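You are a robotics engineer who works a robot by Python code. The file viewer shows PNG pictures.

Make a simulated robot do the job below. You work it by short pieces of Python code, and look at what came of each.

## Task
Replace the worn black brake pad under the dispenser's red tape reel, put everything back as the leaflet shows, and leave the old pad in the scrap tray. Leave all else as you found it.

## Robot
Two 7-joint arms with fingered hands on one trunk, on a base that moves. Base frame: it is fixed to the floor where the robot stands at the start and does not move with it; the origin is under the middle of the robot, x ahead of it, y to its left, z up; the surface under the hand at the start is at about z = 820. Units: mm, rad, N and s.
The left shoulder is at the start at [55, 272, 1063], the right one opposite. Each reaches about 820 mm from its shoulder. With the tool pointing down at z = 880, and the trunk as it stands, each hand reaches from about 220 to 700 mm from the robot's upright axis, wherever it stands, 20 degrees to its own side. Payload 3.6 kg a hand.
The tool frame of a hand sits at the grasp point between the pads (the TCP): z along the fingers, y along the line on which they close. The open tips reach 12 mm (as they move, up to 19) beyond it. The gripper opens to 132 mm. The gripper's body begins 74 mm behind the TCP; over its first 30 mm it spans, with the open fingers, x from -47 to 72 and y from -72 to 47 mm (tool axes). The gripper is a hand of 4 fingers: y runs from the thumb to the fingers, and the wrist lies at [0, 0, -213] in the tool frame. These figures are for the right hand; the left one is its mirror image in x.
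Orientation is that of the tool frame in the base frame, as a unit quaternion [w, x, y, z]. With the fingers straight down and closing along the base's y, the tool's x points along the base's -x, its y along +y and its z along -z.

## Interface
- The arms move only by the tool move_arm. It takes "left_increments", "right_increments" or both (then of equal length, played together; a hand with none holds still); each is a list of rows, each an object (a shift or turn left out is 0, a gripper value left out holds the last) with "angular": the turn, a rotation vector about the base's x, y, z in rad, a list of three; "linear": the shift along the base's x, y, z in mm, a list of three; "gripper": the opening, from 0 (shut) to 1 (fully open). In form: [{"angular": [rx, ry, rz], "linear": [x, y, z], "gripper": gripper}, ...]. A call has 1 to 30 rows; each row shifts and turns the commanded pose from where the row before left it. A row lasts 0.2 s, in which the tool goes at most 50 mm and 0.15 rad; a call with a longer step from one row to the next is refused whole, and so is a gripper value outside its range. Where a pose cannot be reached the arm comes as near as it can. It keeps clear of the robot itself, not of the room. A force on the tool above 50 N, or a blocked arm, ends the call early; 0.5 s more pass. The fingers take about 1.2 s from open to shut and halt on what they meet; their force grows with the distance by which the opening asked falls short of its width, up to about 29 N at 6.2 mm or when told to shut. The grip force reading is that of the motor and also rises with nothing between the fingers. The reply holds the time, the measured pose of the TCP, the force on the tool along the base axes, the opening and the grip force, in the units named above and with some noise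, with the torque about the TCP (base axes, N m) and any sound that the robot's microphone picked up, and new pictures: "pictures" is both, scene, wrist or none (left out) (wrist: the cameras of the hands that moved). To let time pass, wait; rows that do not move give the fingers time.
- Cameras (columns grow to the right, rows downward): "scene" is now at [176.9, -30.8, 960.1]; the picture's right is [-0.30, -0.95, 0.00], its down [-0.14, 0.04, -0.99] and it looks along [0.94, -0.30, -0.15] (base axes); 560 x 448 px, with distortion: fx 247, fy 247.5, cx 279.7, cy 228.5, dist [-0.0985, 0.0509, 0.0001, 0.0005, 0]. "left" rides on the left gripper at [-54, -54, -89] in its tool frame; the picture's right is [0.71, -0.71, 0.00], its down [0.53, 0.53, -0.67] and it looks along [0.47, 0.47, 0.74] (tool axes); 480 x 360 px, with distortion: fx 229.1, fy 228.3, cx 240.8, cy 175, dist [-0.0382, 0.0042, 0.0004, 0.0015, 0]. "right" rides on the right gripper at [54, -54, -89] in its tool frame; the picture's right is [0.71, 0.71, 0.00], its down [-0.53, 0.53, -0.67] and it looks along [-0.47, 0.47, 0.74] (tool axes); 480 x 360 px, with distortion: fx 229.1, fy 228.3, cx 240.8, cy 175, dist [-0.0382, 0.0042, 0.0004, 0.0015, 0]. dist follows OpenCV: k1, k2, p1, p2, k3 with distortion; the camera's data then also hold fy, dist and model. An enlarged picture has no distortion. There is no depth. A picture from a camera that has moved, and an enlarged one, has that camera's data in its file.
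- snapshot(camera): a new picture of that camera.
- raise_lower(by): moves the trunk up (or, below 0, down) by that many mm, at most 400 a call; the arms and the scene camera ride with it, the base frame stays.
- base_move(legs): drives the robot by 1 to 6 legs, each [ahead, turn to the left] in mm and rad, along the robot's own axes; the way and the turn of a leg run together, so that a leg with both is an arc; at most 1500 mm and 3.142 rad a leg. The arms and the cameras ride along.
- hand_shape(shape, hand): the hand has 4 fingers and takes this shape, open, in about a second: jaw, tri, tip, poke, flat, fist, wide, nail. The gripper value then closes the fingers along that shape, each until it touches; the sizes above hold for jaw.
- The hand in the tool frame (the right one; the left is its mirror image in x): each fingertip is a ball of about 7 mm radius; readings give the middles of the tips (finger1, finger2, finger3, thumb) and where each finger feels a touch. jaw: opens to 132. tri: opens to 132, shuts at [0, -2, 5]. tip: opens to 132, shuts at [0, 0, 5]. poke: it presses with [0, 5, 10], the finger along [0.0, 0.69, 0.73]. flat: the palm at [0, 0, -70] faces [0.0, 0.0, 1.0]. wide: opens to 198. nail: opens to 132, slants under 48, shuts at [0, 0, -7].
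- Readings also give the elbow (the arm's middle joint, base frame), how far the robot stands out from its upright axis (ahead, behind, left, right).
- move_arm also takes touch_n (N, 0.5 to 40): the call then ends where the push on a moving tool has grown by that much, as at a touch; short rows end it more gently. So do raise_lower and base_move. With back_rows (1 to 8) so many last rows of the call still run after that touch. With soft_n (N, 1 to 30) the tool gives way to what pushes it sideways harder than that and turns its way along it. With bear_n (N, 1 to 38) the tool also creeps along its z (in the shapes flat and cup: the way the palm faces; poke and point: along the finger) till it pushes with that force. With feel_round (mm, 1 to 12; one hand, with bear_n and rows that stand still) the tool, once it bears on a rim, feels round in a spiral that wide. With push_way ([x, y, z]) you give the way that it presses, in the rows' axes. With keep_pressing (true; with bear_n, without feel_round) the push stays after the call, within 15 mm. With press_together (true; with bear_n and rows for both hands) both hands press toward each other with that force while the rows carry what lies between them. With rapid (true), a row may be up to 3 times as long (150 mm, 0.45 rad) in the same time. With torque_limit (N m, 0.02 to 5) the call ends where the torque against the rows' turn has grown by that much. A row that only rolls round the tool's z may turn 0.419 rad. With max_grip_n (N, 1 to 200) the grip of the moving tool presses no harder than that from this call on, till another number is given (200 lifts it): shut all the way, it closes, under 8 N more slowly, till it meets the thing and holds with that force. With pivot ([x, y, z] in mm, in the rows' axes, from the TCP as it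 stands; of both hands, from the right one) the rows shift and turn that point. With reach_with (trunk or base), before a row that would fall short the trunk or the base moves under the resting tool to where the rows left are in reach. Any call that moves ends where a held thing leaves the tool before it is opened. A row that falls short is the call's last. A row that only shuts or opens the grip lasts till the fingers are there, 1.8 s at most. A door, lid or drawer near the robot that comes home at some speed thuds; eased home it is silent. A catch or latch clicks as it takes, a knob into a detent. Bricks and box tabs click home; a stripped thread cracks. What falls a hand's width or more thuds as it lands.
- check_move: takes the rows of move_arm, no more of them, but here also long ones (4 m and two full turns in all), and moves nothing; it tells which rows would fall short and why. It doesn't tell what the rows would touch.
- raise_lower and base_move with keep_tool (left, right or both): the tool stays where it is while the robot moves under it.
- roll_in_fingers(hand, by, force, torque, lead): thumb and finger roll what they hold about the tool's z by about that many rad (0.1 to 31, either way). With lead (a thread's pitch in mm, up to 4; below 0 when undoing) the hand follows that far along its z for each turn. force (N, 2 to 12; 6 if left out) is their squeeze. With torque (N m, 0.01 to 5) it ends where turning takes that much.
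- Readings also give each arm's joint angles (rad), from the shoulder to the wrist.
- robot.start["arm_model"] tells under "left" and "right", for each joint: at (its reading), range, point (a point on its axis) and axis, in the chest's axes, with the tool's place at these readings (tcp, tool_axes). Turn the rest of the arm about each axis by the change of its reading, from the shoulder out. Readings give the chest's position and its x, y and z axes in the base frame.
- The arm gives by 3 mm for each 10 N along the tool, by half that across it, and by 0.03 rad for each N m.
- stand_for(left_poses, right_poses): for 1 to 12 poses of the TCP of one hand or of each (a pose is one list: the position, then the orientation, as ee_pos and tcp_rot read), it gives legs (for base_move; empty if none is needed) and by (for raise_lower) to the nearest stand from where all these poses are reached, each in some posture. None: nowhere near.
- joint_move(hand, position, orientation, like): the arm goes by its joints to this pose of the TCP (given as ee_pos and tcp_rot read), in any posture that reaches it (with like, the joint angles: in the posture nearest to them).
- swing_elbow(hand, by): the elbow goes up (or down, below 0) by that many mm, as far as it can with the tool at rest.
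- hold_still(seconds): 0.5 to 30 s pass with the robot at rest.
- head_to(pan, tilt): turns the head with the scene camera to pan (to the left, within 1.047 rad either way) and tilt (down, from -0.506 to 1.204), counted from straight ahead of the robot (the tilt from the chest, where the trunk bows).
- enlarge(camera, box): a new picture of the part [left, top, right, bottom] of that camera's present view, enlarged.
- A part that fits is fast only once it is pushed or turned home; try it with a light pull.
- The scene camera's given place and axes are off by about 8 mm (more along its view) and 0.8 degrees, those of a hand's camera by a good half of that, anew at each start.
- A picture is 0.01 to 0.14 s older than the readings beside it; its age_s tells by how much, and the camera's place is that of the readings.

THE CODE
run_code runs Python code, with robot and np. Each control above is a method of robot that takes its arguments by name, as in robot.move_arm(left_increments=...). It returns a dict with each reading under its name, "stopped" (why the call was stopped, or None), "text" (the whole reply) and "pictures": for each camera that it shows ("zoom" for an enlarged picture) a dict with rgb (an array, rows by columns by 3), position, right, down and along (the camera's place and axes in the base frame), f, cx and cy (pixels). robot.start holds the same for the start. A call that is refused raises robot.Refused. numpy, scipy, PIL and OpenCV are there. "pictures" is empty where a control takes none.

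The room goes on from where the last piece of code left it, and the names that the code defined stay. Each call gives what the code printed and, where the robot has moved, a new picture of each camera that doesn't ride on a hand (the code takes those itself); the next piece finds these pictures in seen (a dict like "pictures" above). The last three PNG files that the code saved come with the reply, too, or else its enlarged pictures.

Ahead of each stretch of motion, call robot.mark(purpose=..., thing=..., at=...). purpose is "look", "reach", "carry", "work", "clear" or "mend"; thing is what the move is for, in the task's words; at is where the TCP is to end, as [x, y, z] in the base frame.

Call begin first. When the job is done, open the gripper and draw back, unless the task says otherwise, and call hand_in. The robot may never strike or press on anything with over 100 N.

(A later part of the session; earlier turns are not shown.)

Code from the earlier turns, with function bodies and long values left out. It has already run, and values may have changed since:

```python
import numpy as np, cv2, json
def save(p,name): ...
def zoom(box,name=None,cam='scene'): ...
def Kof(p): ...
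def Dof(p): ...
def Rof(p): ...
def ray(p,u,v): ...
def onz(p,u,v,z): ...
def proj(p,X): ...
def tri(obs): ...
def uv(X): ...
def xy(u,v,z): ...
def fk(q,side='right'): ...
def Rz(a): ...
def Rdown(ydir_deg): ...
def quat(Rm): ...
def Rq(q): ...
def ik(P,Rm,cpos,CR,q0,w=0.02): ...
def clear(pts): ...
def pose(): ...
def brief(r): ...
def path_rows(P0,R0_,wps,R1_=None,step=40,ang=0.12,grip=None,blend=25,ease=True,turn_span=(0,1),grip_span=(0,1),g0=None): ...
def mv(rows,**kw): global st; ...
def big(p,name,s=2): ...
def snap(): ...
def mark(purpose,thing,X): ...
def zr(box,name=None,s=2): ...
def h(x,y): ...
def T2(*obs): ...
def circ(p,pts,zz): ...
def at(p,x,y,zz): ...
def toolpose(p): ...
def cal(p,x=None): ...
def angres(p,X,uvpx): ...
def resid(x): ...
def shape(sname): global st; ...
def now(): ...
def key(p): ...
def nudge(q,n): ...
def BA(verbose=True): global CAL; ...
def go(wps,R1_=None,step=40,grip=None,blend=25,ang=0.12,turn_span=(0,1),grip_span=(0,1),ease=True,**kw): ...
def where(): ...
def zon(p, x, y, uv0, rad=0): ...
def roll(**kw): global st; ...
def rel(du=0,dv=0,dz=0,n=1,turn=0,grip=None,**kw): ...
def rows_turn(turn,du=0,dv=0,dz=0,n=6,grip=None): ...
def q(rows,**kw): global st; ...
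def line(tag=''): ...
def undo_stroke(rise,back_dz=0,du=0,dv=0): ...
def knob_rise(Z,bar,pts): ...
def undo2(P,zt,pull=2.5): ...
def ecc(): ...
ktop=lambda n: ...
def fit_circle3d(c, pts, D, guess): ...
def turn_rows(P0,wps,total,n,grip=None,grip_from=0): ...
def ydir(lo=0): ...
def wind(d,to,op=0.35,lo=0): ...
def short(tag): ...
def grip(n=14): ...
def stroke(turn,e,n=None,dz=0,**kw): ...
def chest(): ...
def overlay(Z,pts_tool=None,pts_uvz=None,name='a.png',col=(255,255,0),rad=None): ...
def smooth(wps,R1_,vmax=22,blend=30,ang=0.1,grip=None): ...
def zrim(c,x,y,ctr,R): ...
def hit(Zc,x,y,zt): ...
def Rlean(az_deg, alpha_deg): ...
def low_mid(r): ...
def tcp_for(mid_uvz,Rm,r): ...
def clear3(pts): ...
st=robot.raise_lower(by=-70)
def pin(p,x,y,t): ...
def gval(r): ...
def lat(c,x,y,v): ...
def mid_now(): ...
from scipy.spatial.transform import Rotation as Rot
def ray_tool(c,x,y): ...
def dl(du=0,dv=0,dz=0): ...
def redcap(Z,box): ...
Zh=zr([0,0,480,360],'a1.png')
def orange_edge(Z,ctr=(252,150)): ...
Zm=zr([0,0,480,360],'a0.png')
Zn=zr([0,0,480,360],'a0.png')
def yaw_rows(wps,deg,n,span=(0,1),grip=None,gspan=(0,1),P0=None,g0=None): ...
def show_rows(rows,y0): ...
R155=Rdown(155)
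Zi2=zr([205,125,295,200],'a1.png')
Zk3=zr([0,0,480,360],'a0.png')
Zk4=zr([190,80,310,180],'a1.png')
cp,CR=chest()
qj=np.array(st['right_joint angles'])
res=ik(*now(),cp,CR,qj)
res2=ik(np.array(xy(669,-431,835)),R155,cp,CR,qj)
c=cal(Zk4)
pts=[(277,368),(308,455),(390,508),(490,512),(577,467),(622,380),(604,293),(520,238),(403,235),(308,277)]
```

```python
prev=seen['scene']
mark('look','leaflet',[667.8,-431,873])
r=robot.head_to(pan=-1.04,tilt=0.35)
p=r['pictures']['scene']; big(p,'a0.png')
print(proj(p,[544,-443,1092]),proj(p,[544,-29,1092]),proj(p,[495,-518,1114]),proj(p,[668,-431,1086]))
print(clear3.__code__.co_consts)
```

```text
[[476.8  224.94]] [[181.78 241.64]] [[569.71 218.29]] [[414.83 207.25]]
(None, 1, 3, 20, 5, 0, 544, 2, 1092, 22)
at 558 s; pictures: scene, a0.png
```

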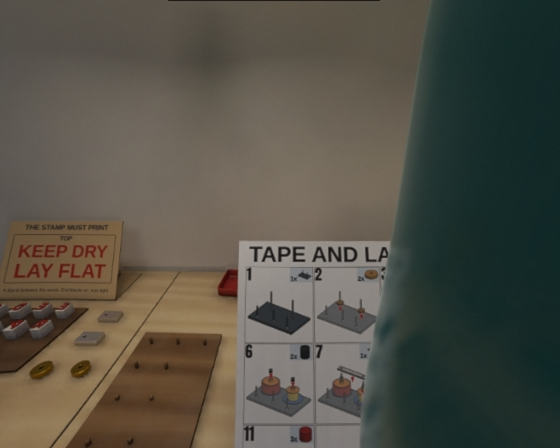

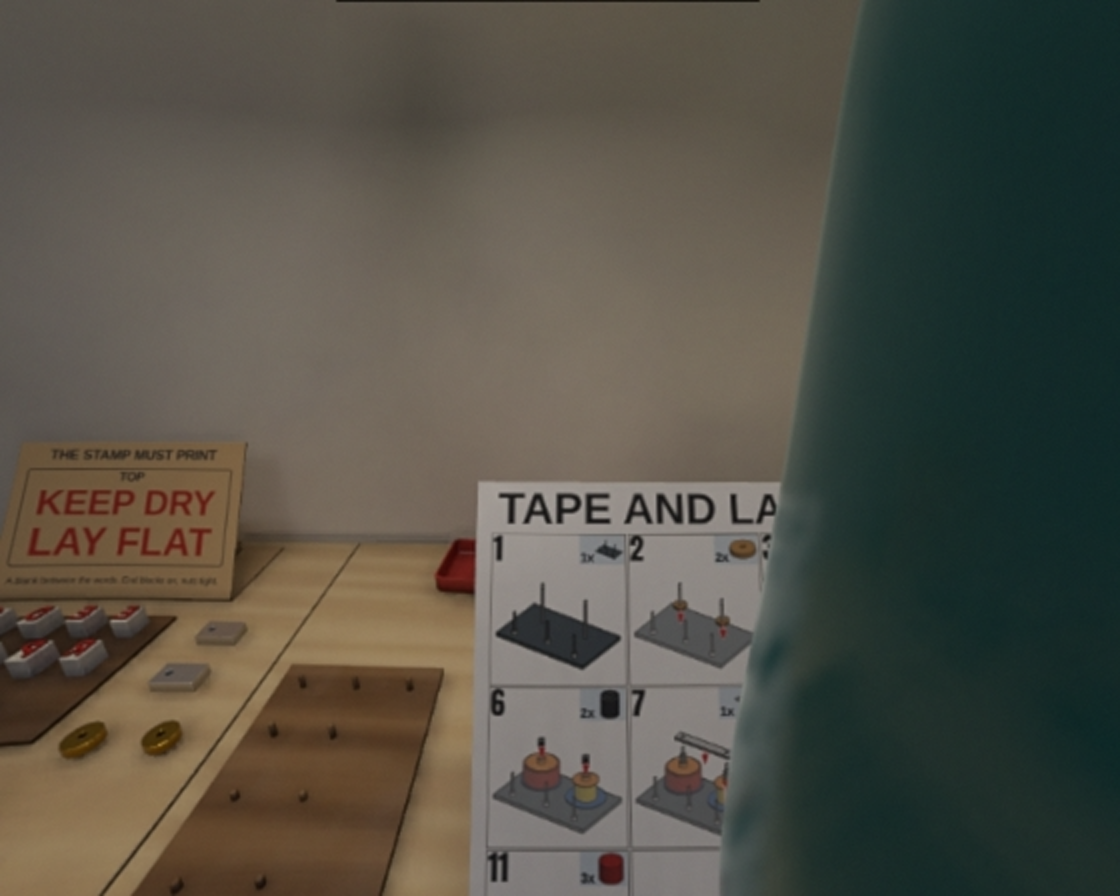

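```python
am=robot.start['arm_model']['right']
try:
    print([ (j['range']) for j in am['joints']])
except Exception as e: print(am)
print('leaflet foot corner now',at(cal(Zk3),668,313,822),at(cal(Zk3),960,370,822),at(cal(Zk3),458,565,822))
print('earlier',at(cal(Zn),175,495,822),at(cal(Zh),422,549,822),at(cal(Zh),317,61,822),at(cal(Zm),133,380,822))
corner=np.array(xy(544,-443,1092)); left=np.array(xy(544,-29,1092))
def edge_clear(pts):
    best=1e9
    for a_,b_ in zip(pts[1:-1],pts[2:]):
        for t_ in np.linspace(0,1,30):
            X_=a_+(b_-a_)*t_; s_=np.clip((X_-corner)@(left-corner)/((left-corner)@(left-corner)),0,1)
            best=min(best,np.linalg.norm(X_-corner-s_*(left-corner)))
    return round(best)
print('now',edge_clear(res[2]),'low',edge_clear(res2[2]))
for yd in (155,170,190,200):
  for qs in ([0.4,1.2,-1.5,1.7,-1.6,1.3,2.5],[-0.3,1.0,-0.6,1.9,-1.9,1.3,2.0],[-0.6,0.8,0.0,1.9,-2.0,1.3,1.5]):
    rr=ik(np.array(xy(668,-427.6,835)),Rdown(yd),cp,CR,np.array(qs))
    print(yd,np.round(rr[0],2),round(float(rr[1]),2),np.round(rr[2][3]),edge_clear(rr[2]))
```

```text
{'at': [1.91253, 1.75667, -1.05278, 2.02947, -0.89675, 2.01132, 2.45393], 'range': [[-1.15192, 2.96706], [-0.40143, 2.56563], [-2.56563, 2.56563], [0.03491, 2.51327], [-2.86234, 2.86234], [-2.00713, 2.00713], [-3.00197, 3.00197]], 'point': [[19.1, -214.5, 1.5], [38.0, -274.6, 27.1], [48.0, -362.4, 58.0], [90.3, -558.0, 150.3], [150.5, -513.8, 211.8], [254.8, -376.7, 304.9], [259.8, -376.8, 250.1]], 'axis': [[-0.0002, -0.9553, 0.2956], [0.3358, -0.2785, -0.8998], [0.107, -0.9378, 0.3302], [-0.7552, 0.1394, 0.6405], [0.5325, 0.7002, 0.4755], [-0.77, 0.634, -0.0714], [0.0908, -0.0018, -0.9959]], 'slides': [False, False, False, False, False, False, False], 'tcp': [274.1, -377.1, 92.9], 'tool_axes':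 [[-0.9959, -0.0009, -0.0908], [-0.0007, 1.0, -0.0019], [0.0908, -0.0018, -0.9959]]}
leaflet foot corner now [ 586.12 -422.43  822.  ] [ 432.82 -442.28  822.  ] [ 587.36 -132.12  822.  ]
earlier [ 585.24 -444.06  822.  ] [ 586.21 -441.01  822.  ] [587.4  -24.36 822.  ] [ 572.23 -359.13  822.  ]
now 47 low 45
155 [-0.39  1.79 -1.16  1.83 -2.32  0.05  2.2 ] 0.13 [ 575. -518. 1337.] 125
155 [-1.11  1.17  0.15  1.79 -1.9   0.73  1.25] 0.03 [ 432. -616. 1268.] 90
155 [-1.02  0.87  0.36  1.8  -2.03  1.04  1.09] 0.01 [ 371. -617. 1205.] 65
170 [-0.35  1.79 -1.19  1.83 -2.41  0.04  2.04] 0.11 [ 576. -517. 1337.] 125
170 [-1.12  1.24  0.1   1.79 -1.87  0.66  1.03] 0.04 [ 447. -612. 1280.] 95
170 [-1.04  0.92  0.33  1.8  -2.01  0.99  0.85] 0.02 [ 380. -619. 1215.] 69
190 [-0.31  1.79 -1.24  1.83 -2.55  0.04  1.83] 0.1 [ 577. -516. 1337.] 125
190 [-1.13  1.4  -0.03  1.79 -1.82  0.5   0.76] 0.05 [ 482. -596. 1304.] 105
190 [-1.06  0.98  0.28  1.8  -1.98  0.93  0.54] 0.02 [ 392. -620. 1229.] 74
200 [-0.29  1.79 -1.27  1.83 -2.62  0.04  1.73] 0.09 [ 578. -515. 1337.] 125
200 [-0.46  1.78 -1.08  1.83 -2.26  0.06  1.35] 0.07 [ 573. -521. 1337.] 124
200 [-1.07  1.01  0.26  1.8  -1.97  0.9   0.38] 0.02 [ 398. -621. 1236.] 77
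at 558 s; pictures: none, as the robot has not moved
```

```python
mark('mend','black knob',[667.8,-431,873])
st=robot.swing_elbow(hand='right',by=130)
print(st['stopped'],st['right_elbow'],st['right_joint angles'],uv(st['right_ee_pos']),st['right_force'])
def arm_clear():
    cp,CR=chest(); rr=ik(np.array(st['right_ee_pos']),now()[1],cp,CR,np.array(st['right_joint angles'])); return edge_clear(rr[2])
print(arm_clear())
Zk4=zr([190,80,310,180],'a1.png'); print(uv(toolpose(Zk4)[0]),ydir(0))
```

```text
None [375.4, -625.4, 1249.7] [-1.157, 0.96, 0.435, 1.892, -1.936, 1.016, 1.127] [ 667.9  -432.45  874.6 ] [-0.3, 0.2, 0.3]
86
[ 667.48 -431.39  873.18] 155.00209974084933
at 559 s; pictures: scene, a1.png
```

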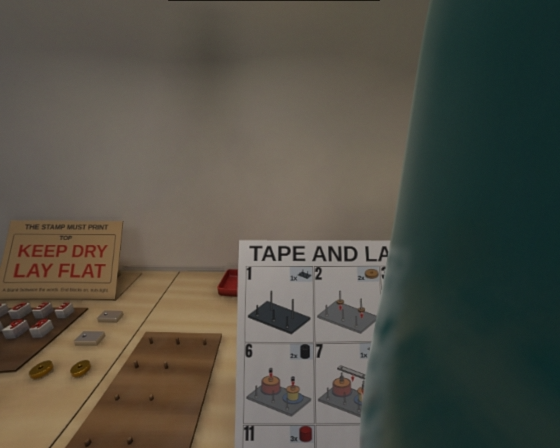

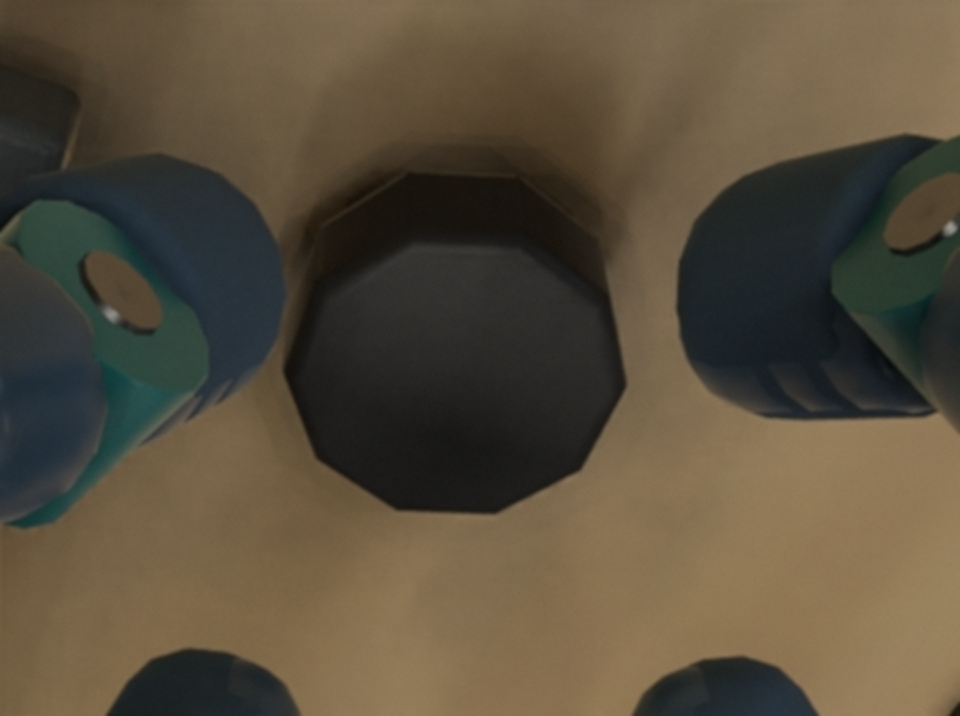

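```python
c=cal(Zk4)
pts=[(285,372),(316,458),(398,511),(497,514),(582,470),(627,384),(610,297),(527,243),(411,240),(315,281)]
cc=circ(c,pts,841); print(cc)
d_=np.array([cc[0][0],cc[0][1],838.0])-np.array([667.6,-431.6,873.6]); print(d_)
mark('reach','black knob',[cc[0][0],cc[0][1],838])
mv([{'linear':dl(d_[0]*a,d_[1]*a,d_[2]*b)} for a,b in [(0.6,0.3),(0.4,0.42),(0,0.28)]])
line('low'); print(st['right_elbow'],arm_clear())
Zk5=zr([190,110,310,205],'a1.png'); print(uv(toolpose(Zk5)[0]),ydir(0))
```

```text
(array([ 667.05, -427.64]), np.float64(30.7), 0.38)
[ -0.55   3.96 -35.6 ]
t 560.3 uvz [ 667.23 -425.47  836.2 ] F [-0.11 -0.62  0.1 ] T [-0.03 -0.    0.01] gap 43.9 grip 0.1 stopped None
   > right joints allow a turn about the tool's z of: [2.793, -5.76]
low t 560.3 [ 667.23 -425.47  836.2 ] F [-0.11 -0.62  0.1 ] Tz 0.01 gap 43.9 g 0.1 touch None None []
[371.9, -618.3, 1211.7] 66
[ 667.42 -424.22  837.27] 155.14292926653425
at 560 s; pictures: scene, a1.png
```

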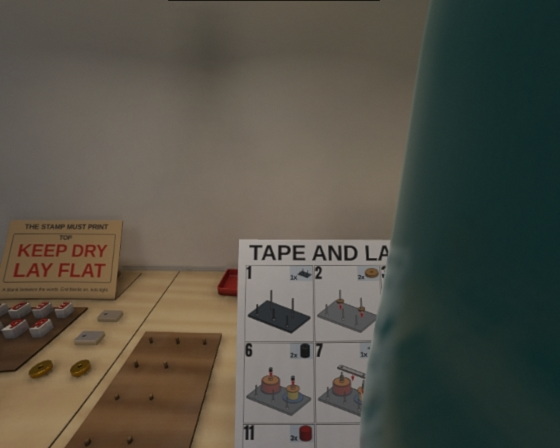

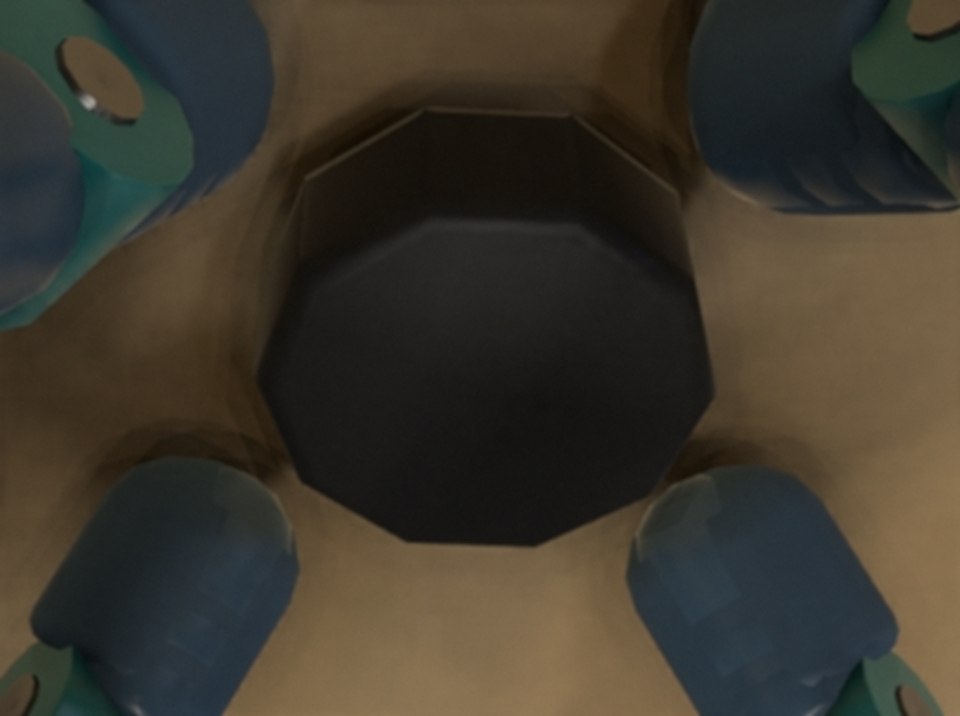

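```python
c=cal(Zk5); Tk=uv(toolpose(Zk5)[0])
pts=[(258,378),(300,482),(407,543),(536,546),(648,495),(715,393),(694,275),(580,215),(426,212),(300,262)]
for zz in (839.5,840.5,841.5): cc=circ(c,pts,zz); print(zz,cc,cc[0]-Tk[:2])
cc=circ(c,pts,840.5); off=cc[0]-Tk[:2]
print('head lower edge',zrim(c,497,110,cc[0],14.6))
rows=[{'gripper':0.0}]
if np.linalg.norm(off)>1.2: rows=[{'linear':dl(off[0]*0.8,off[1]*0.8,0.5)}]+rows
mv(rows,max_grip_n=10)
line('grip'); print(st['right_fingertips'],st['right_elbow'],arm_clear())
```

```text
839.5 (array([ 667.01, -424.94]), np.float64(31.5), 0.39) [-0.41 -0.72]
840.5 (array([ 667.35, -425.68]), np.float64(31.2), 0.38) [-0.07 -1.46]
841.5 (array([ 667.68, -426.42]), np.float64(30.8), 0.38) [ 0.26 -2.2 ]
head lower edge 828.4
t 561.8 uvz [ 666.67 -425.76  837.1 ] F [-0.24 -0.44 -0.2 ] T [-0.01 -0.01  0.01] gap 26.5 grip 9.8 stopped None
   > right_touch: [[15.2, 0.3, 5.5], [-0.2, 16.3, 5.5], [-16.1, -0.2, 6.5], [0.1, -15.2, 6.0]]
   > right joints allow a turn about the tool's z of: [2.793, -5.76]
grip t 561.8 [ 666.67 -425.76  837.1 ] F [-0.24 -0.44 -0.2 ] Tz 0.01 gap 26.5 g 9.8 touch [[15.2, 0.3, 5.5], [-0.2, 16.3, 5.5], [-16.1, -0.2, 6.5], [0.1, -15.2, 6.0]] None []
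[[19.1, -0.1, 4.7], [-0.5, 20.2, 5.0], [-20.6, -0.3, 5.0], [-0.7, -19.5, 4.9]] [372.6, -617.8, 1212.3] 66
at 562 s; pictures: scene
```

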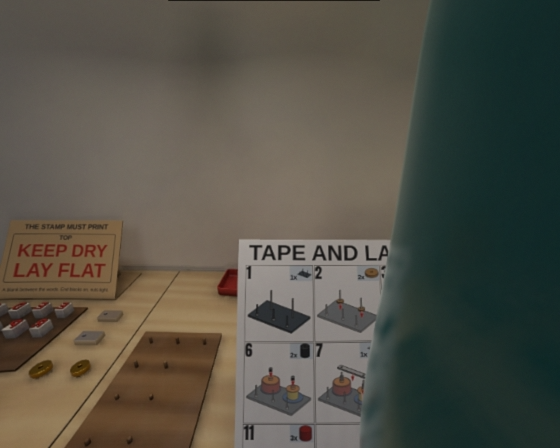

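```python
mark('carry','black knob',[822.5,-360.5,971])
go([[667,-426,935],[690,-416,1000],[745,-393,1015]],R155,step=40,blend=25)
line('up'); print(st['right_elbow'],st['right_joint angles'],arm_clear())
```

```text
t 563.7 uvz [ 745.55 -392.54 1016.6 ] F [-0.71 -0.01 -0.1 ] T [0.01 0.01 0.  ] gap 25.8 grip 9.8 stopped None
   > right_touch: [[15.2, -0.4, 6.5], [0.6, 15.9, 5.6], [-15.7, -1.0, 5.8], [0.4, -15.1, 4.6]]
   > right joints allow a turn about the tool's z of: [2.094, -4.014]
up t 563.7 [ 745.55 -392.54 1016.6 ] F [-0.71 -0.01 -0.1 ] Tz 0.0 gap 25.8 g 9.8 touch [[15.2, -0.4, 6.5], [0.6, 15.9, 5.6], [-15.7, -1.0, 5.8], [0.4, -15.1, 4.6]] None []
[406.3, -608.2, 1199.5] [-0.881, 0.918, 0.932, 1.916, -1.873, 1.707, 1.068] 132
at 564 s; pictures: scene
```

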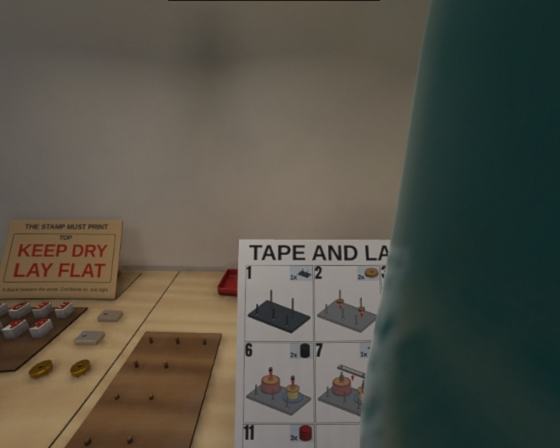

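```python
cp,CR=chest(); rng_=np.array(am['range'])
def manifold(X,Rm,q0_,n=40,step=0.06,sgn=1):
    qq=ik(np.array(xy(*X)),Rm,cp,CR,q0_)[0]; out=[]
    for i in range(n):
        rr=ik(np.array(xy(*X)),Rm,cp,CR,qq,w=0.002); qq=rr[0]
        out.append((qq.copy(),rr[1],rr[2][3].copy(),edge_clear(rr[2])))
        qq=qq.copy(); qq[2]-=sgn*step*2
    return out
qj=np.array(st['right_joint angles'])
for X_ in ([745.5,-392.5,1016],[822.5,-360.5,1015],[822.5,-360.5,964]):
    print(X_)
    for o in manifold(X_,Rdown(188),qj,n=60)[::4]: print(np.round(o[0],2),round(float(o[1]),2),np.round(o[2]),o[3])
```

```text
[745.5, -392.5, 1016]
[-0.93  0.96  0.91  1.9  -1.84  1.65  0.5 ] 0.0 [ 411. -612. 1214.] 144
[-0.96  0.98  0.9   1.9  -1.81  1.61  0.51] 0.0 [ 411. -614. 1224.] 153
[-0.99  1.    0.89  1.9  -1.79  1.57  0.52] 0.0 [ 412. -616. 1234.] 160
[-1.02  1.02  0.89  1.9  -1.77  1.54  0.53] 0.0 [ 413. -618. 1243.] 166
[-1.05  1.04  0.88  1.89 -1.75  1.51  0.53] 0.0 [ 414. -619. 1251.] 171
[-1.07  1.05  0.88  1.89 -1.74  1.49  0.54] 0.0 [ 415. -620. 1257.] 175
[-1.09  1.07  0.88  1.89 -1.72  1.46  0.54] 0.0 [ 416. -620. 1264.] 179
[-1.11  1.08  0.87  1.89 -1.71  1.44  0.54] 0.0 [ 417. -621. 1269.] 182
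[-1.13  1.09  0.87  1.89 -1.7   1.43  0.55] 0.0 [ 418. -621. 1274.] 185
[-1.14  1.1   0.87  1.89 -1.69  1.41  0.55] 0.0 [ 419. -621. 1278.] 188
[-1.15  1.1   0.87  1.89 -1.69  1.4   0.55] 0.0 [ 419. -621. 1280.] 189
[-1.15  1.1   0.87  1.89 -1.69  1.4   0.55] 0.0 [ 419. -621. 1280.] 189
[-1.15  1.1   0.87  1.89 -1.69  1.4   0.55] 0.0 [ 419. -621. 1280.] 189
[-1.15  1.1   0.87  1.89 -1.69  1.4   0.55] 0.0 [ 419. -621. 1280.] 189
[-1.15  1.1   0.87  1.89 -1.69  1.4   0.55] 0.0 [ 419. -621. 1280.] 189
[822.5, -360.5, 1015]
[-0.69  1.15  0.75  1.6  -1.84  1.64  0.46] 0.0 [ 487. -580. 1215.] 136
[-0.73  1.18  0.74  1.6  -1.8   1.6   0.47] 0.0 [ 488. -583. 1227.] 147
[-0.77  1.21  0.73  1.6  -1.76  1.56  0.48] 0.0 [ 489. -585. 1238.] 156
[-0.81  1.23  0.72  1.6  -1.73  1.52  0.49] 0.0 [ 490. -586. 1247.] 165
[-0.84  1.26  0.71  1.59 -1.7   1.49  0.49] 0.0 [ 491. -587. 1255.] 172
[-0.86  1.28  0.71  1.59 -1.68  1.46  0.49] 0.0 [ 492. -587. 1263.] 179
[-0.89  1.29  0.7   1.59 -1.66  1.44  0.5 ] 0.0 [ 493. -588. 1269.] 184
[-0.91  1.31  0.7   1.59 -1.64  1.41  0.5 ] 0.0 [ 494. -588. 1275.] 189
[-0.93  1.32  0.7   1.59 -1.62  1.4   0.5 ] 0.0 [ 494. -587. 1279.] 192
[-0.94  1.33  0.7   1.59 -1.61  1.38  0.5 ] 0.0 [ 495. -587. 1283.] 196
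[-0.95  1.34  0.69  1.59 -1.6   1.37  0.5 ] 0.0 [ 496. -587. 1286.] 198
[-0.97  1.35  0.69  1.59 -1.59  1.36  0.5 ] 0.0 [ 496. -587. 1289.] 200
[-0.97  1.35  0.69  1.59 -1.58  1.35  0.5 ] 0.0 [ 497. -587. 1291.] 202
[-0.98  1.36  0.69  1.59 -1.58  1.34  0.5 ] 0.0 [ 497. -586. 1293.] 204
[-0.99  1.36  0.69  1.59 -1.57  1.34  0.5 ] 0.0 [ 497. -586. 1295.] 205
[822.5, -360.5, 964]
[-0.63  1.09  0.63  1.55 -1.91  1.56  0.43] 0.0 [ 484. -573. 1190.] 111
[-0.68  1.14  0.6   1.55 -1.85  1.49  0.45] 0.0 [ 488. -578. 1208.] 129
[-0.73  1.2   0.56  1.55 -1.78  1.42  0.47] 0.0 [ 491. -581. 1226.] 146
[-0.78  1.25  0.53  1.54 -1.72  1.35  0.48] 0.0 [ 495. -582. 1243.] 161
[-0.83  1.3   0.51  1.54 -1.67  1.29  0.49] 0.0 [ 500. -582. 1258.] 174
[-0.87  1.35  0.49  1.54 -1.62  1.24  0.49] 0.0 [ 504. -581. 1272.] 186
[-0.91  1.39  0.47  1.54 -1.57  1.19  0.49] 0.0 [ 508. -579. 1284.] 196
[-0.94  1.42  0.46  1.53 -1.53  1.14  0.49] 0.0 [ 512. -576. 1295.] 205
[-0.97  1.45  0.45  1.53 -1.49  1.11  0.49] 0.0 [ 515. -574. 1303.] 212
[-1.    1.48  0.44  1.53 -1.46  1.08  0.49] 0.0 [ 518. -572. 1311.] 218
[-1.02  1.5   0.43  1.53 -1.43  1.05  0.48] 0.0 [ 521. -569. 1316.] 222
[-1.04  1.52  0.43  1.53 -1.41  1.03  0.48] 0.0 [ 523. -567. 1321.] 225
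[-1.06  1.53  0.43  1.53 -1.4   1.01  0.48] 0.0 [ 524. -566. 1325.] 228
[-1.07  1.54  0.43  1.52 -1.38  1.    0.47] 0.0 [ 526. -564. 1327.] 230
[-1.08  1.55  0.43  1.52 -1.37  0.99  0.47] 0.0 [ 527. -563. 1329.] 231
at 564 s; pictures: none, as the robot has not moved
```

```python
go([[800,-369,1016],[822.5,-360.5,1003]],Rdown(189),step=22,blend=20,ang=0.12)
mv([{}])
line('over Y'); print(st['right_elbow'],st['right_joint angles'],arm_clear(),ydir(0))
Zl4=zr([190,70,310,205],'a1.png'); print(uv(toolpose(Zl4)[0]))
```

```text
t 565.2 uvz [ 822.01 -361.32 1000.5 ] F [ 0.63 -0.81 -0.2 ] T [-0.03 -0.02  0.03] gap 25.8 grip 10.3 stopped None
   > right_touch: [[15.6, 0.0, 6.2], [0.0, 15.9, 4.7], [-15.9, 0.7, 6.2], [-0.1, -15.0, 5.7]]
   > right joints allow a turn about the tool's z of: [2.793, -3.491]
t 565.5 uvz [ 821.9  -361.24 1000.6 ] F [-0.18 -0.13  0.5 ] T [0.02 0.01 0.03] gap 25.8 grip 9.8 stopped None
   > left_mean force: [0.0, -0.03, -0.37]
   > right_mean force: [-0.26, -0.07, -0.55]
   > right_touch: [[15.0, -0.8, 6.4], [0.0, 16.4, 4.9], [-16.3, 0.7, 5.0], [0.1, -15.2, 4.9]]
   > right joints allow a turn about the tool's z of: [2.793, -3.491]
over Y t 565.5 [ 821.9  -361.24 1000.6 ] F [-0.25 -0.11 -0.55] Tz 0.03 gap 25.8 g 9.8 touch [[15.0, -0.8, 6.4], [0.0, 16.4, 4.9], [-16.3, 0.7, 5.0], [0.1, -15.2, 4.9]] None []
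[488.0, -580.0, 1214.6] [-0.705, 1.141, 0.719, 1.6, -1.838, 1.593, 0.45] 135 188.70588890086754
[ 823.19 -361.98 1000.16]
at 566 s; pictures: scene, a1.png
```

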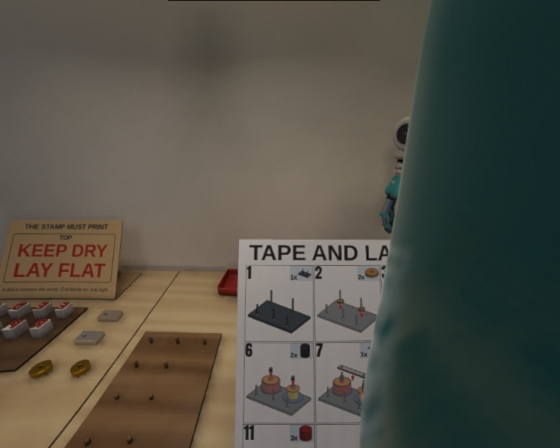

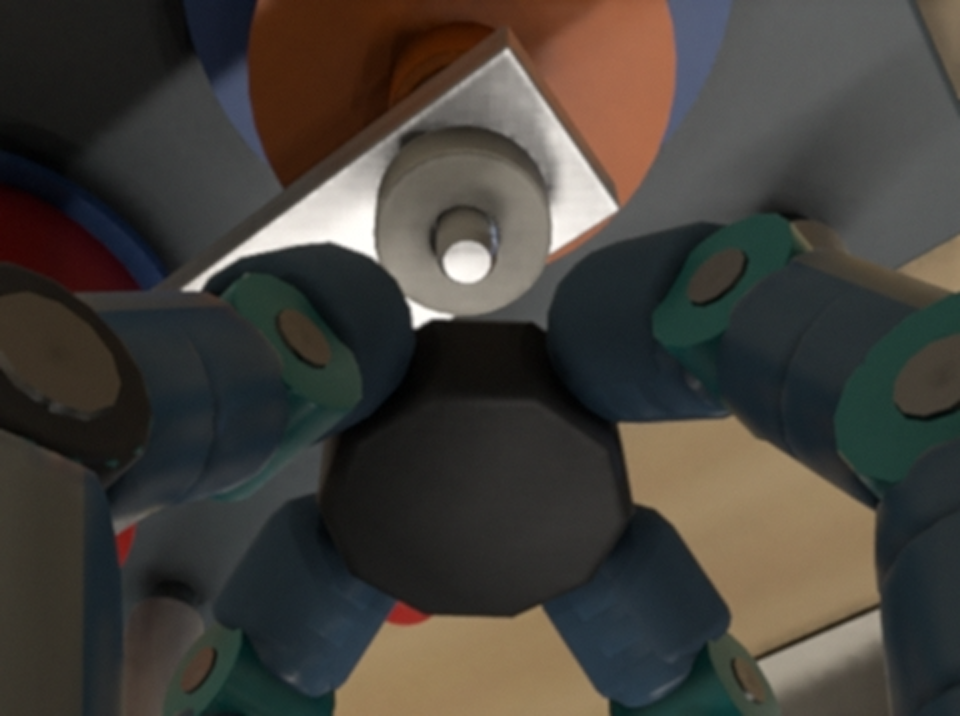

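```python
c=cal(Zl4); Pp,Rp=toolpose(Zl4); Tl=uv(Pp)
print('tip',at(c,466,261,956),'washer',circ(c,[(375,232),(551,228),(464,152),(464,316),(400,177),(527,175),(528,288)],947.5))
pts=[(319,497),(352,572),(432,612),(514,616),(602,578),(635,510),(620,440),(530,398),(440,397),(335,445)]
for dz in (3,4): print(dz,circ(c,pts,Tl[2]+dz))
print('touch centre',uv(Pp+Rp@np.array([-0.5,0.55,5])))
print('tool z',Rp[:,2]*1000)
def ctr_tool():
    t=st['right_touch']; f=np.array(st['right_fingertips'])
    return np.array([(f[0,0]+f[2,0])/2,(f[1,1]+f[3,1])/2])
print(ctr_tool())
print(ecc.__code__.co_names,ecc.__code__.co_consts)
```

```text
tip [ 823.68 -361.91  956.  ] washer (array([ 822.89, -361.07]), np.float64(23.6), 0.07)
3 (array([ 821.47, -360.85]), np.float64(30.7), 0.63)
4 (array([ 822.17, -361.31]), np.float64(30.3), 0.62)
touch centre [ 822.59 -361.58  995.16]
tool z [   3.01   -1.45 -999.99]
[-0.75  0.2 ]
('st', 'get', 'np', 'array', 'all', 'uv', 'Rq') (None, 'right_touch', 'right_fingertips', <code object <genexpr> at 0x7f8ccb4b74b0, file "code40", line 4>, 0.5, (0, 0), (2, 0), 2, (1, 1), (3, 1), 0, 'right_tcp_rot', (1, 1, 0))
at 566 s; pictures: none, as the robot has not moved
```

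```python
mv([{'linear':dl(0.4,-0.1,-6)},{'linear':dl(0.4,-0.1,-9)},{'linear':dl(0,0,-6)},{'linear':dl(0,0,-3)}]+[{'linear':dl(0,0,-1)}]*12,touch_n=3)
line('on tip'); print(ecc(),arm_clear())
Zm4=zr([190,90,310,205],'a1.png'); print(uv(toolpose(Zm4)[0]))
```

```text
t 569.0 uvz [ 823.51 -361.19  969.4 ] F [-0.34 -2.38  2.6 ] T [ 0.01 -0.02 -0.01] gap 26.2 grip 10.3 stopped stopped in row 14 (right hand): the force on the tool changed by as much as was asked; the commanded pose now lies on the row's line, as far along as the tool got
   > right_touch: [[14.4, 0.6, 5.7], [-0.2, 15.6, 5.2], [-16.0, 0.2, 5.8], [-0.4, -15.4, 5.6]]
   > right joints allow a turn about the tool's z of: [2.793, -3.491]
   > stopped in row 14 (right hand): the force on the tool changed by as much as was asked; the commanded pose now lies on the row's line, as far along as the tool got
on tip t 569.0 [ 823.51 -361.19  969.4 ] F [-0.34 -2.38  2.6 ] Tz -0.01 gap 26.2 g 10.3 touch [[14.4, 0.6, 5.7], [-0.2, 15.6, 5.2], [-16.0, 0.2, 5.8], [-0.4, -15.4, 5.6]] stopped in row 14 (right hand): the force on the tool changed by as much as was asked; the commanded pose now lies on the row's line, as far along as the tool got ["stopped in row 14 (right hand): the force on the tool changed by as much as was asked; the commanded pose now lies on the row's line, as far along as the tool got"]
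[-0.26  0.74 -0.  ] 123
[ 823.07 -361.71  969.36]
at 569 s; pictures: scene, a1.png
```

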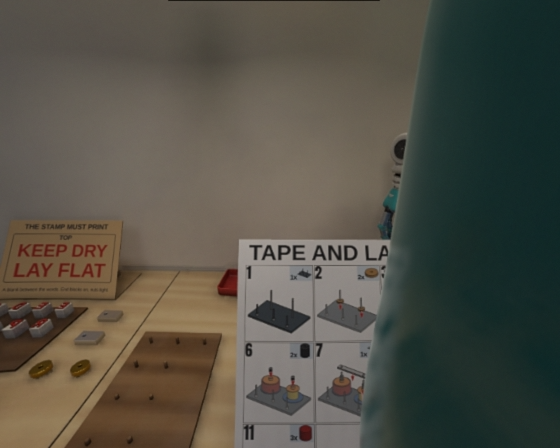

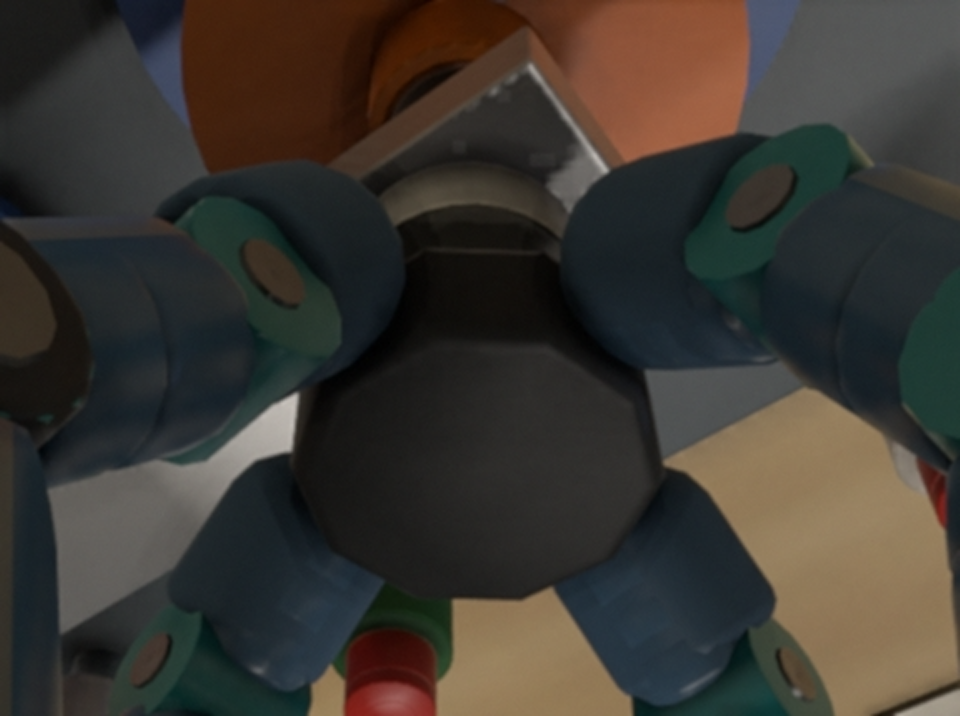

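```python
def Rz(a): return np.array([[np.cos(a),-np.sin(a),0],[np.sin(a),np.cos(a),0],[0,0,1]])
def turn_rows(deg,e_uv=(0,0),n=None,dz=0,shift=(0,0)):
    a=np.radians(deg); n=n or int(np.ceil(abs(a)/0.36))
    e=np.array(dl(e_uv[0],e_uv[1],0)); rows=[]
    for i in range(n):
        d=Rz(a*i/n)@e-Rz(a*(i+1)/n)@e+np.array(dl(shift[0]/n,shift[1]/n,dz/n))
        rows.append({'linear':[float(v_) for v_ in d],'angular':[0,0,float(a/n)]})
    return rows
def log(tag):
    F=np.array(st['right_force']); Fu=uv(F)
    print(f"{tag} t {st['clock']} uvz {np.round(uv(st['right_ee_pos']),1)} yd {ydir(lo_):.0f} F {np.round(Fu,1)} Tz {st['right_torque'][2]} gap {st['right_finger_gap']} g {st['right_grip_force']} e {np.round(ecc()[:2],1) if st.get('right_touch') and all(t is not None for t in st['right_touch']) else None} el {st['right_elbow'][2]} {st['stopped'] or ''}")
    for l_ in st['text'].split('\n'):
        if any(w_ in l_.lower() for w_ in ('sound','click','crack','thud','short','reach')): print('   >',l_)
lo_=0
def mq(rows,**kw):
    global st
    st=robot.move_arm(right_increments=rows,**kw); return st
mark('work','black knob',[823,-362,963])
mq([{'linear':dl(-0.1,-0.7,0)}]); log('ease')
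mq(turn_rows(-144,(-0.3,0.7),n=9),bear_n=3,torque_limit=0.2); log('stroke1')
Zn4=zr([190,90,310,205],'a1.png'); print(uv(toolpose(Zn4)[0]),st['right_joint angles'])
```

```text
ease t 569.7 uvz [ 823.4 -361.4  969.4] yd 189 F [1.8 1.2 1.6] Tz 0.02 gap 26.2 g 10.0 e [-0.4  0.5] el 1202.7 
stroke1 t 572.0 uvz [ 821.6 -361.2  968.9] yd 45 F [ 0.9 -0.6  1.9] Tz 0.03 gap 26.3 g 9.6 e [ 0.4 -0.2] el 1143.2 
[ 822.29 -362.24  970.08] [-0.471, 0.927, 0.773, 1.574, -2.124, 1.782, 2.838]
at 572 s; pictures: scene, a1.png
```

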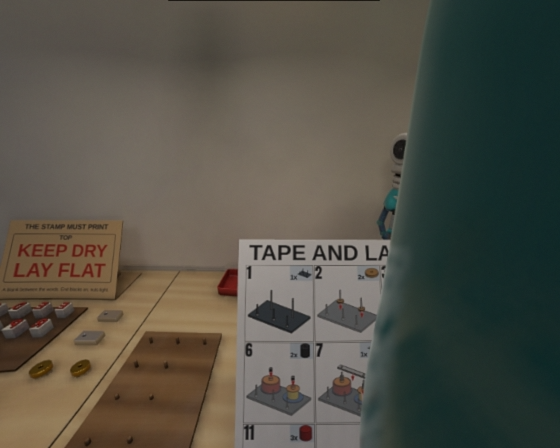

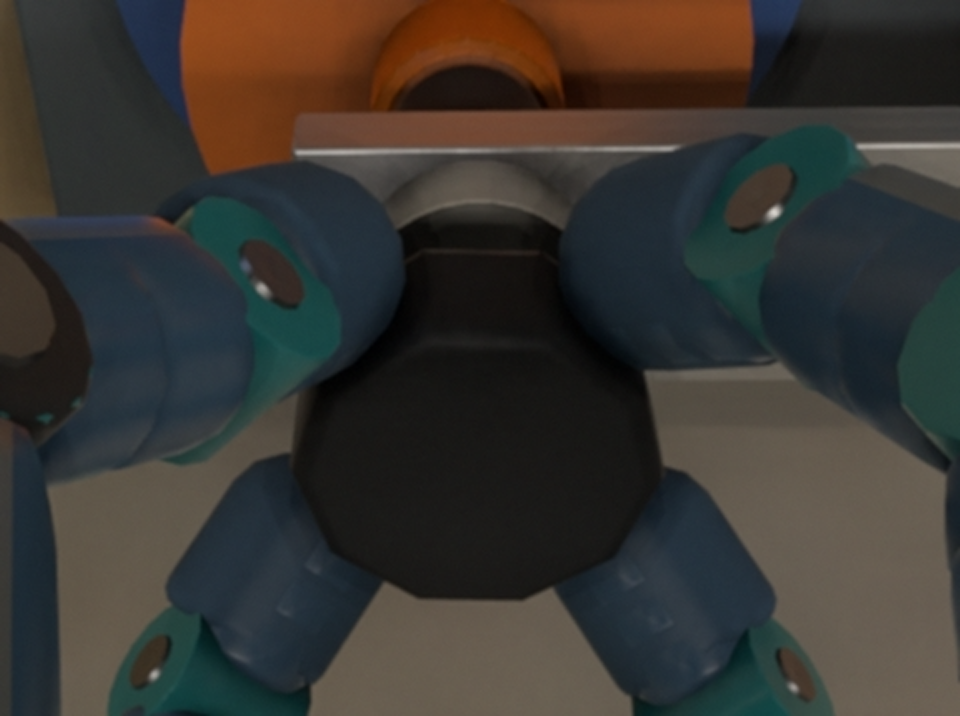

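```python
print(arm_clear())
o_=fk(np.array(st['right_joint angles'])); print(type(o_),[np.shape(a) for a in o_])
cp,CR=chest()
def fkb(qv):
    o=fk(qv); return o
print(o_[0],cp+CR@o_[0],now()[0])
```

```text
55
<class 'tuple'> [(3,), (3, 3), (7, 3)]
[ 146.28 -712.3  -319.4 ] [ 756.21 -481.79  970.21] [ 758.03 -482.45  970.08]
at 572 s; pictures: none, as the robot has not moved
```

```python
def fkw(qv):
    p_,R_,pts_=fk(qv); return cp+CR@p_,CR@R_,np.array([cp+CR@a for a in pts_])
def jac(qv):
    p0,R0,_=fkw(qv); J=np.zeros((6,7))
    for k in range(7):
        dq=np.zeros(7); dq[k]=1e-5; p1,R1,_=fkw(qv+dq)
        J[:3,k]=(p1-p0)/1e-5/200; J[3:,k]=Rot.from_matrix(R1@R0.T).as_rotvec()/1e-5
    return J
def solve(qv,P_,R_):
    for _ in range(30):
        p0,R0,_p=fkw(qv); e=np.r_[(P_-p0)/200,Rot.from_matrix(R_@R0.T).as_rotvec()]
        if np.linalg.norm(e)<1e-6: break
        dq=np.linalg.pinv(jac(qv),rcond=1e-4)@e; qv=qv+dq*min(1,0.3/np.abs(dq).max())
    return qv
def selfmotion(qv,P_,R_,n=90,step=0.07,up=1):
    qv=solve(qv,P_,R_); prev=None; out=[]
    for i in range(n):
        N=np.linalg.svd(jac(qv))[2][-1]
        if prev is None:
            if up*(fkw(qv+1e-3*N)[2][3][2]-fkw(qv)[2][3][2])<0: N=-N
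        elif N@prev<0: N=-N
        prev=N; pts_=fkw(qv)[2]; ok=np.all(qv>rng_[:,0]) and np.all(qv<rng_[:,1])
        out.append((qv.copy(),pts_[3],edge_clear(pts_),ok)); qv=solve(qv+step*N,P_,R_)
    return out
for o in selfmotion(np.array(st['right_joint angles']),np.array(xy(822.5,-361.5,968)),Rdown(189),n=100)[::4]: print(np.round(o[0],2),np.round(o[1]),o[2],o[3])
```

```text
[-0.69  1.15  0.61  1.55 -1.84  1.49  0.44] [ 487. -579. 1212.] 132 True
[-0.81  1.27  0.54  1.55 -1.69  1.34  0.47] [ 496. -583. 1251.] 168 True
[-0.93  1.4   0.49  1.54 -1.55  1.18  0.47] [ 508. -579. 1290.] 201 True
[-1.07  1.52  0.46  1.53 -1.4   1.03  0.46] [ 522. -568. 1324.] 228 True
[-1.22  1.63  0.47  1.52 -1.26  0.9   0.42] [ 535. -552. 1352.] 246 False
[-1.41  1.72  0.54  1.51 -1.12  0.81  0.36] [ 547. -536. 1371.] 257 False
[-1.61  1.78  0.66  1.5  -1.02  0.74  0.31] [ 555. -523. 1382.] 264 False
[-1.82  1.81  0.82  1.48 -0.95  0.71  0.27] [ 560. -514. 1389.] 269 False
[-2.03  1.83  1.    1.48 -0.9   0.68  0.24] [ 563. -507. 1393.] 273 False
[-2.24  1.84  1.18  1.47 -0.87  0.66  0.22] [ 566. -502. 1397.] 276 False
[-2.45  1.85  1.36  1.46 -0.84  0.65  0.19] [ 569. -498. 1399.] 278 False
[-2.65  1.85  1.55  1.46 -0.82  0.63  0.17] [ 571. -494. 1401.] 279 False
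[-2.86  1.85  1.74  1.46 -0.79  0.62  0.15] [ 573. -490. 1404.] 280 False
[-3.06  1.84  1.92  1.47 -0.76  0.6   0.13] [ 576. -485. 1406.] 281 False
[-3.27  1.83  2.1   1.47 -0.72  0.59  0.1 ] [ 579. -480. 1408.] 281 False
[-3.48  1.81  2.28  1.48 -0.67  0.57  0.05] [ 583. -474. 1411.] 281 False
[-3.68  1.79  2.44  1.49 -0.58  0.54 -0.01] [ 588. -465. 1415.] 281 False
[-3.86  1.74  2.56  1.5  -0.45  0.52 -0.1 ] [ 595. -453. 1419.] 279 False
[-4.01  1.69  2.64  1.51 -0.28  0.49 -0.23] [ 603. -438. 1422.] 277 False
[-4.12  1.63  2.67  1.52 -0.08  0.48 -0.38] [ 612. -422. 1423.] 275 False
[-4.21  1.57  2.68  1.53  0.12  0.48 -0.53] [ 620. -405. 1423.] 273 False
[-4.29  1.51  2.68  1.53  0.33  0.5  -0.69] [ 627. -387. 1421.] 271 False
[-4.37  1.44  2.67  1.54  0.54  0.53 -0.84] [ 635. -368. 1417.] 269 False
[-4.45  1.37  2.64  1.54  0.75  0.58 -0.98] [ 643. -347. 1409.] 266 False
[-4.53  1.28  2.6   1.55  0.95  0.67 -1.1 ] [ 650. -322. 1397.] 261 False
at 572 s; pictures: none, as the robot has not moved
```

```python
e=ecc()[:2]
mq([{'gripper':0.33}]+turn_rows(144,(0,0),n=7,dz=0.5,shift=e*0.5)); log('wound'); print(arm_clear(),st['right_joint angles'])
Zo4=zr([190,90,310,205],'a1.png'); print(uv(toolpose(Zo4)[0]))
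```

```text
wound t 574.9 uvz [ 821.6 -360.2  967.9] yd 189 F [ 0.1 -0.3 -0.2] Tz 0.02 gap 42.7 g 0.1 e None el 1210.3 
132 [-0.689, 1.141, 0.614, 1.56, -1.843, 1.501, 0.436]
[ 821.8  -361.57  969.21]
at 575 s; pictures: scene, a1.png
```

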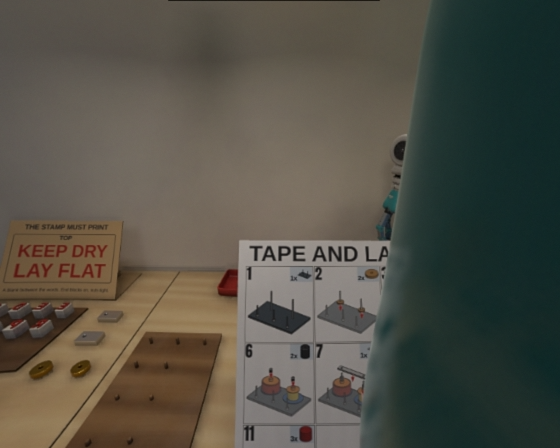

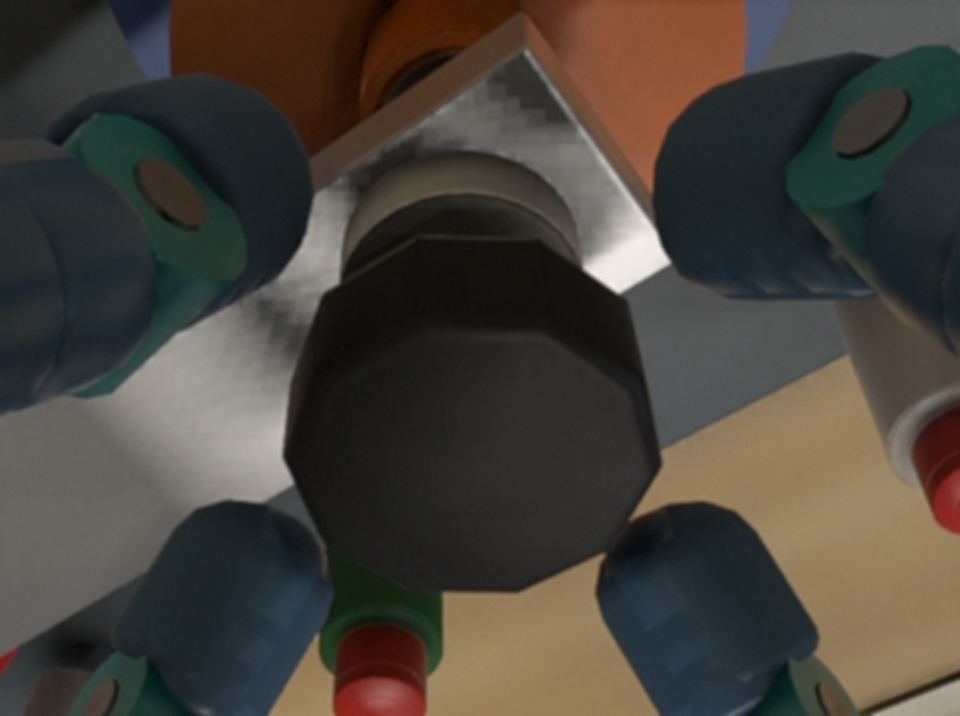

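```python
TURN_Y=144.0
def knob_h(Z,pk,pw):
    c=cal(Z); w=at(c,*pw,947.5); a=np.radians(ydir(lo_)+135); ctr=w[:2]-12.0*np.array([np.cos(a),np.sin(a)])
    return ctr, zrim(c,*pk,ctr,14.6)
print(knob_h(Zo4,(480,237),(465,193)))
def one_stroke(deg,bear=None,tl=0.2,g=12,n=None):
    mq([{'gripper':0.0}],max_grip_n=g); log(' grip'); e=ecc()[:2]
    kw={'torque_limit':tl}
    if bear: kw['bear_n']=bear
    y0=ydir(lo_)
    mq(turn_rows(-deg,e,n=n,dz=0 if bear else -1.25*deg/360),**kw); log(' turn')
    return y0-ydir(lo_)
def wind_back(to,z=None,k=0.6):
    e=ecc()[:2] if all(t is not None for t in (st.get('right_touch') or [None])) else np.zeros(2)
    dz=0 if z is None else float(np.clip(z-st['right_ee_pos'][2],-1.5,1.5))
    mq([{'gripper':0.33}]+turn_rows(to-ydir(lo_),(0,0),dz=dz,shift=np.clip(e*k,-1.5,1.5))); log(' wound')
TURN_Y+=one_stroke(126,bear=2.5); print(arm_clear())
wind_back(189,z=968.5)
TURN_Y+=one_stroke(126,bear=2.5); print(arm_clear())
wind_back(189,z=968.0)
Zp4=zr([190,90,310,205],'a1.png'); print(uv(toolpose(Zp4)[0]),TURN_Y)
```

```text
(array([ 821.46, -360.32]), np.float64(959.5))
 grip t 576.3 uvz [ 821.7 -360.7  967.6] yd 189 F [-0.8 -0.8  0.1] Tz 0.02 gap 27.8 g 12.3 e [ 0.2 -0. ] el 1210.3 
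 turn t 578.2 uvz [ 822.9 -361.6  967.3] yd 63 F [2.3 1.5 3. ] Tz 0.0 gap 27.9 g 12.1 e [ 0.1 -0.4] el 1156.7 
80
 wound t 581.1 uvz [ 821.5 -361.   967.4] yd 189 F [ 0.4  0.3 -0.8] Tz 0.04 gap 43.9 g 0.0 e None el 1221.1 
 grip t 582.6 uvz [ 821.6 -361.4  967. ] yd 189 F [ 0.6 -0.1 -1.2] Tz -0.01 gap 26.5 g 12.0 e [ 1.1 -0.2] el 1221.1 
 turn t 584.5 uvz [ 822.8 -362.   966.4] yd 63 F [-0.3 -1.1  1.9] Tz 0.05 gap 26.5 g 11.8 e [-1.1 -0.8] el 1176.8 
96
 wound t 587.4 uvz [ 822.5 -361.9  967.5] yd 189 F [ 0.2 -0.5 -0.1] Tz 0.0 gap 43.1 g 0.0 e None el 1228.7 
[ 822.83 -359.75  966.07] 395.97981579738143
at 587 s; pictures: scene, a1.png
```

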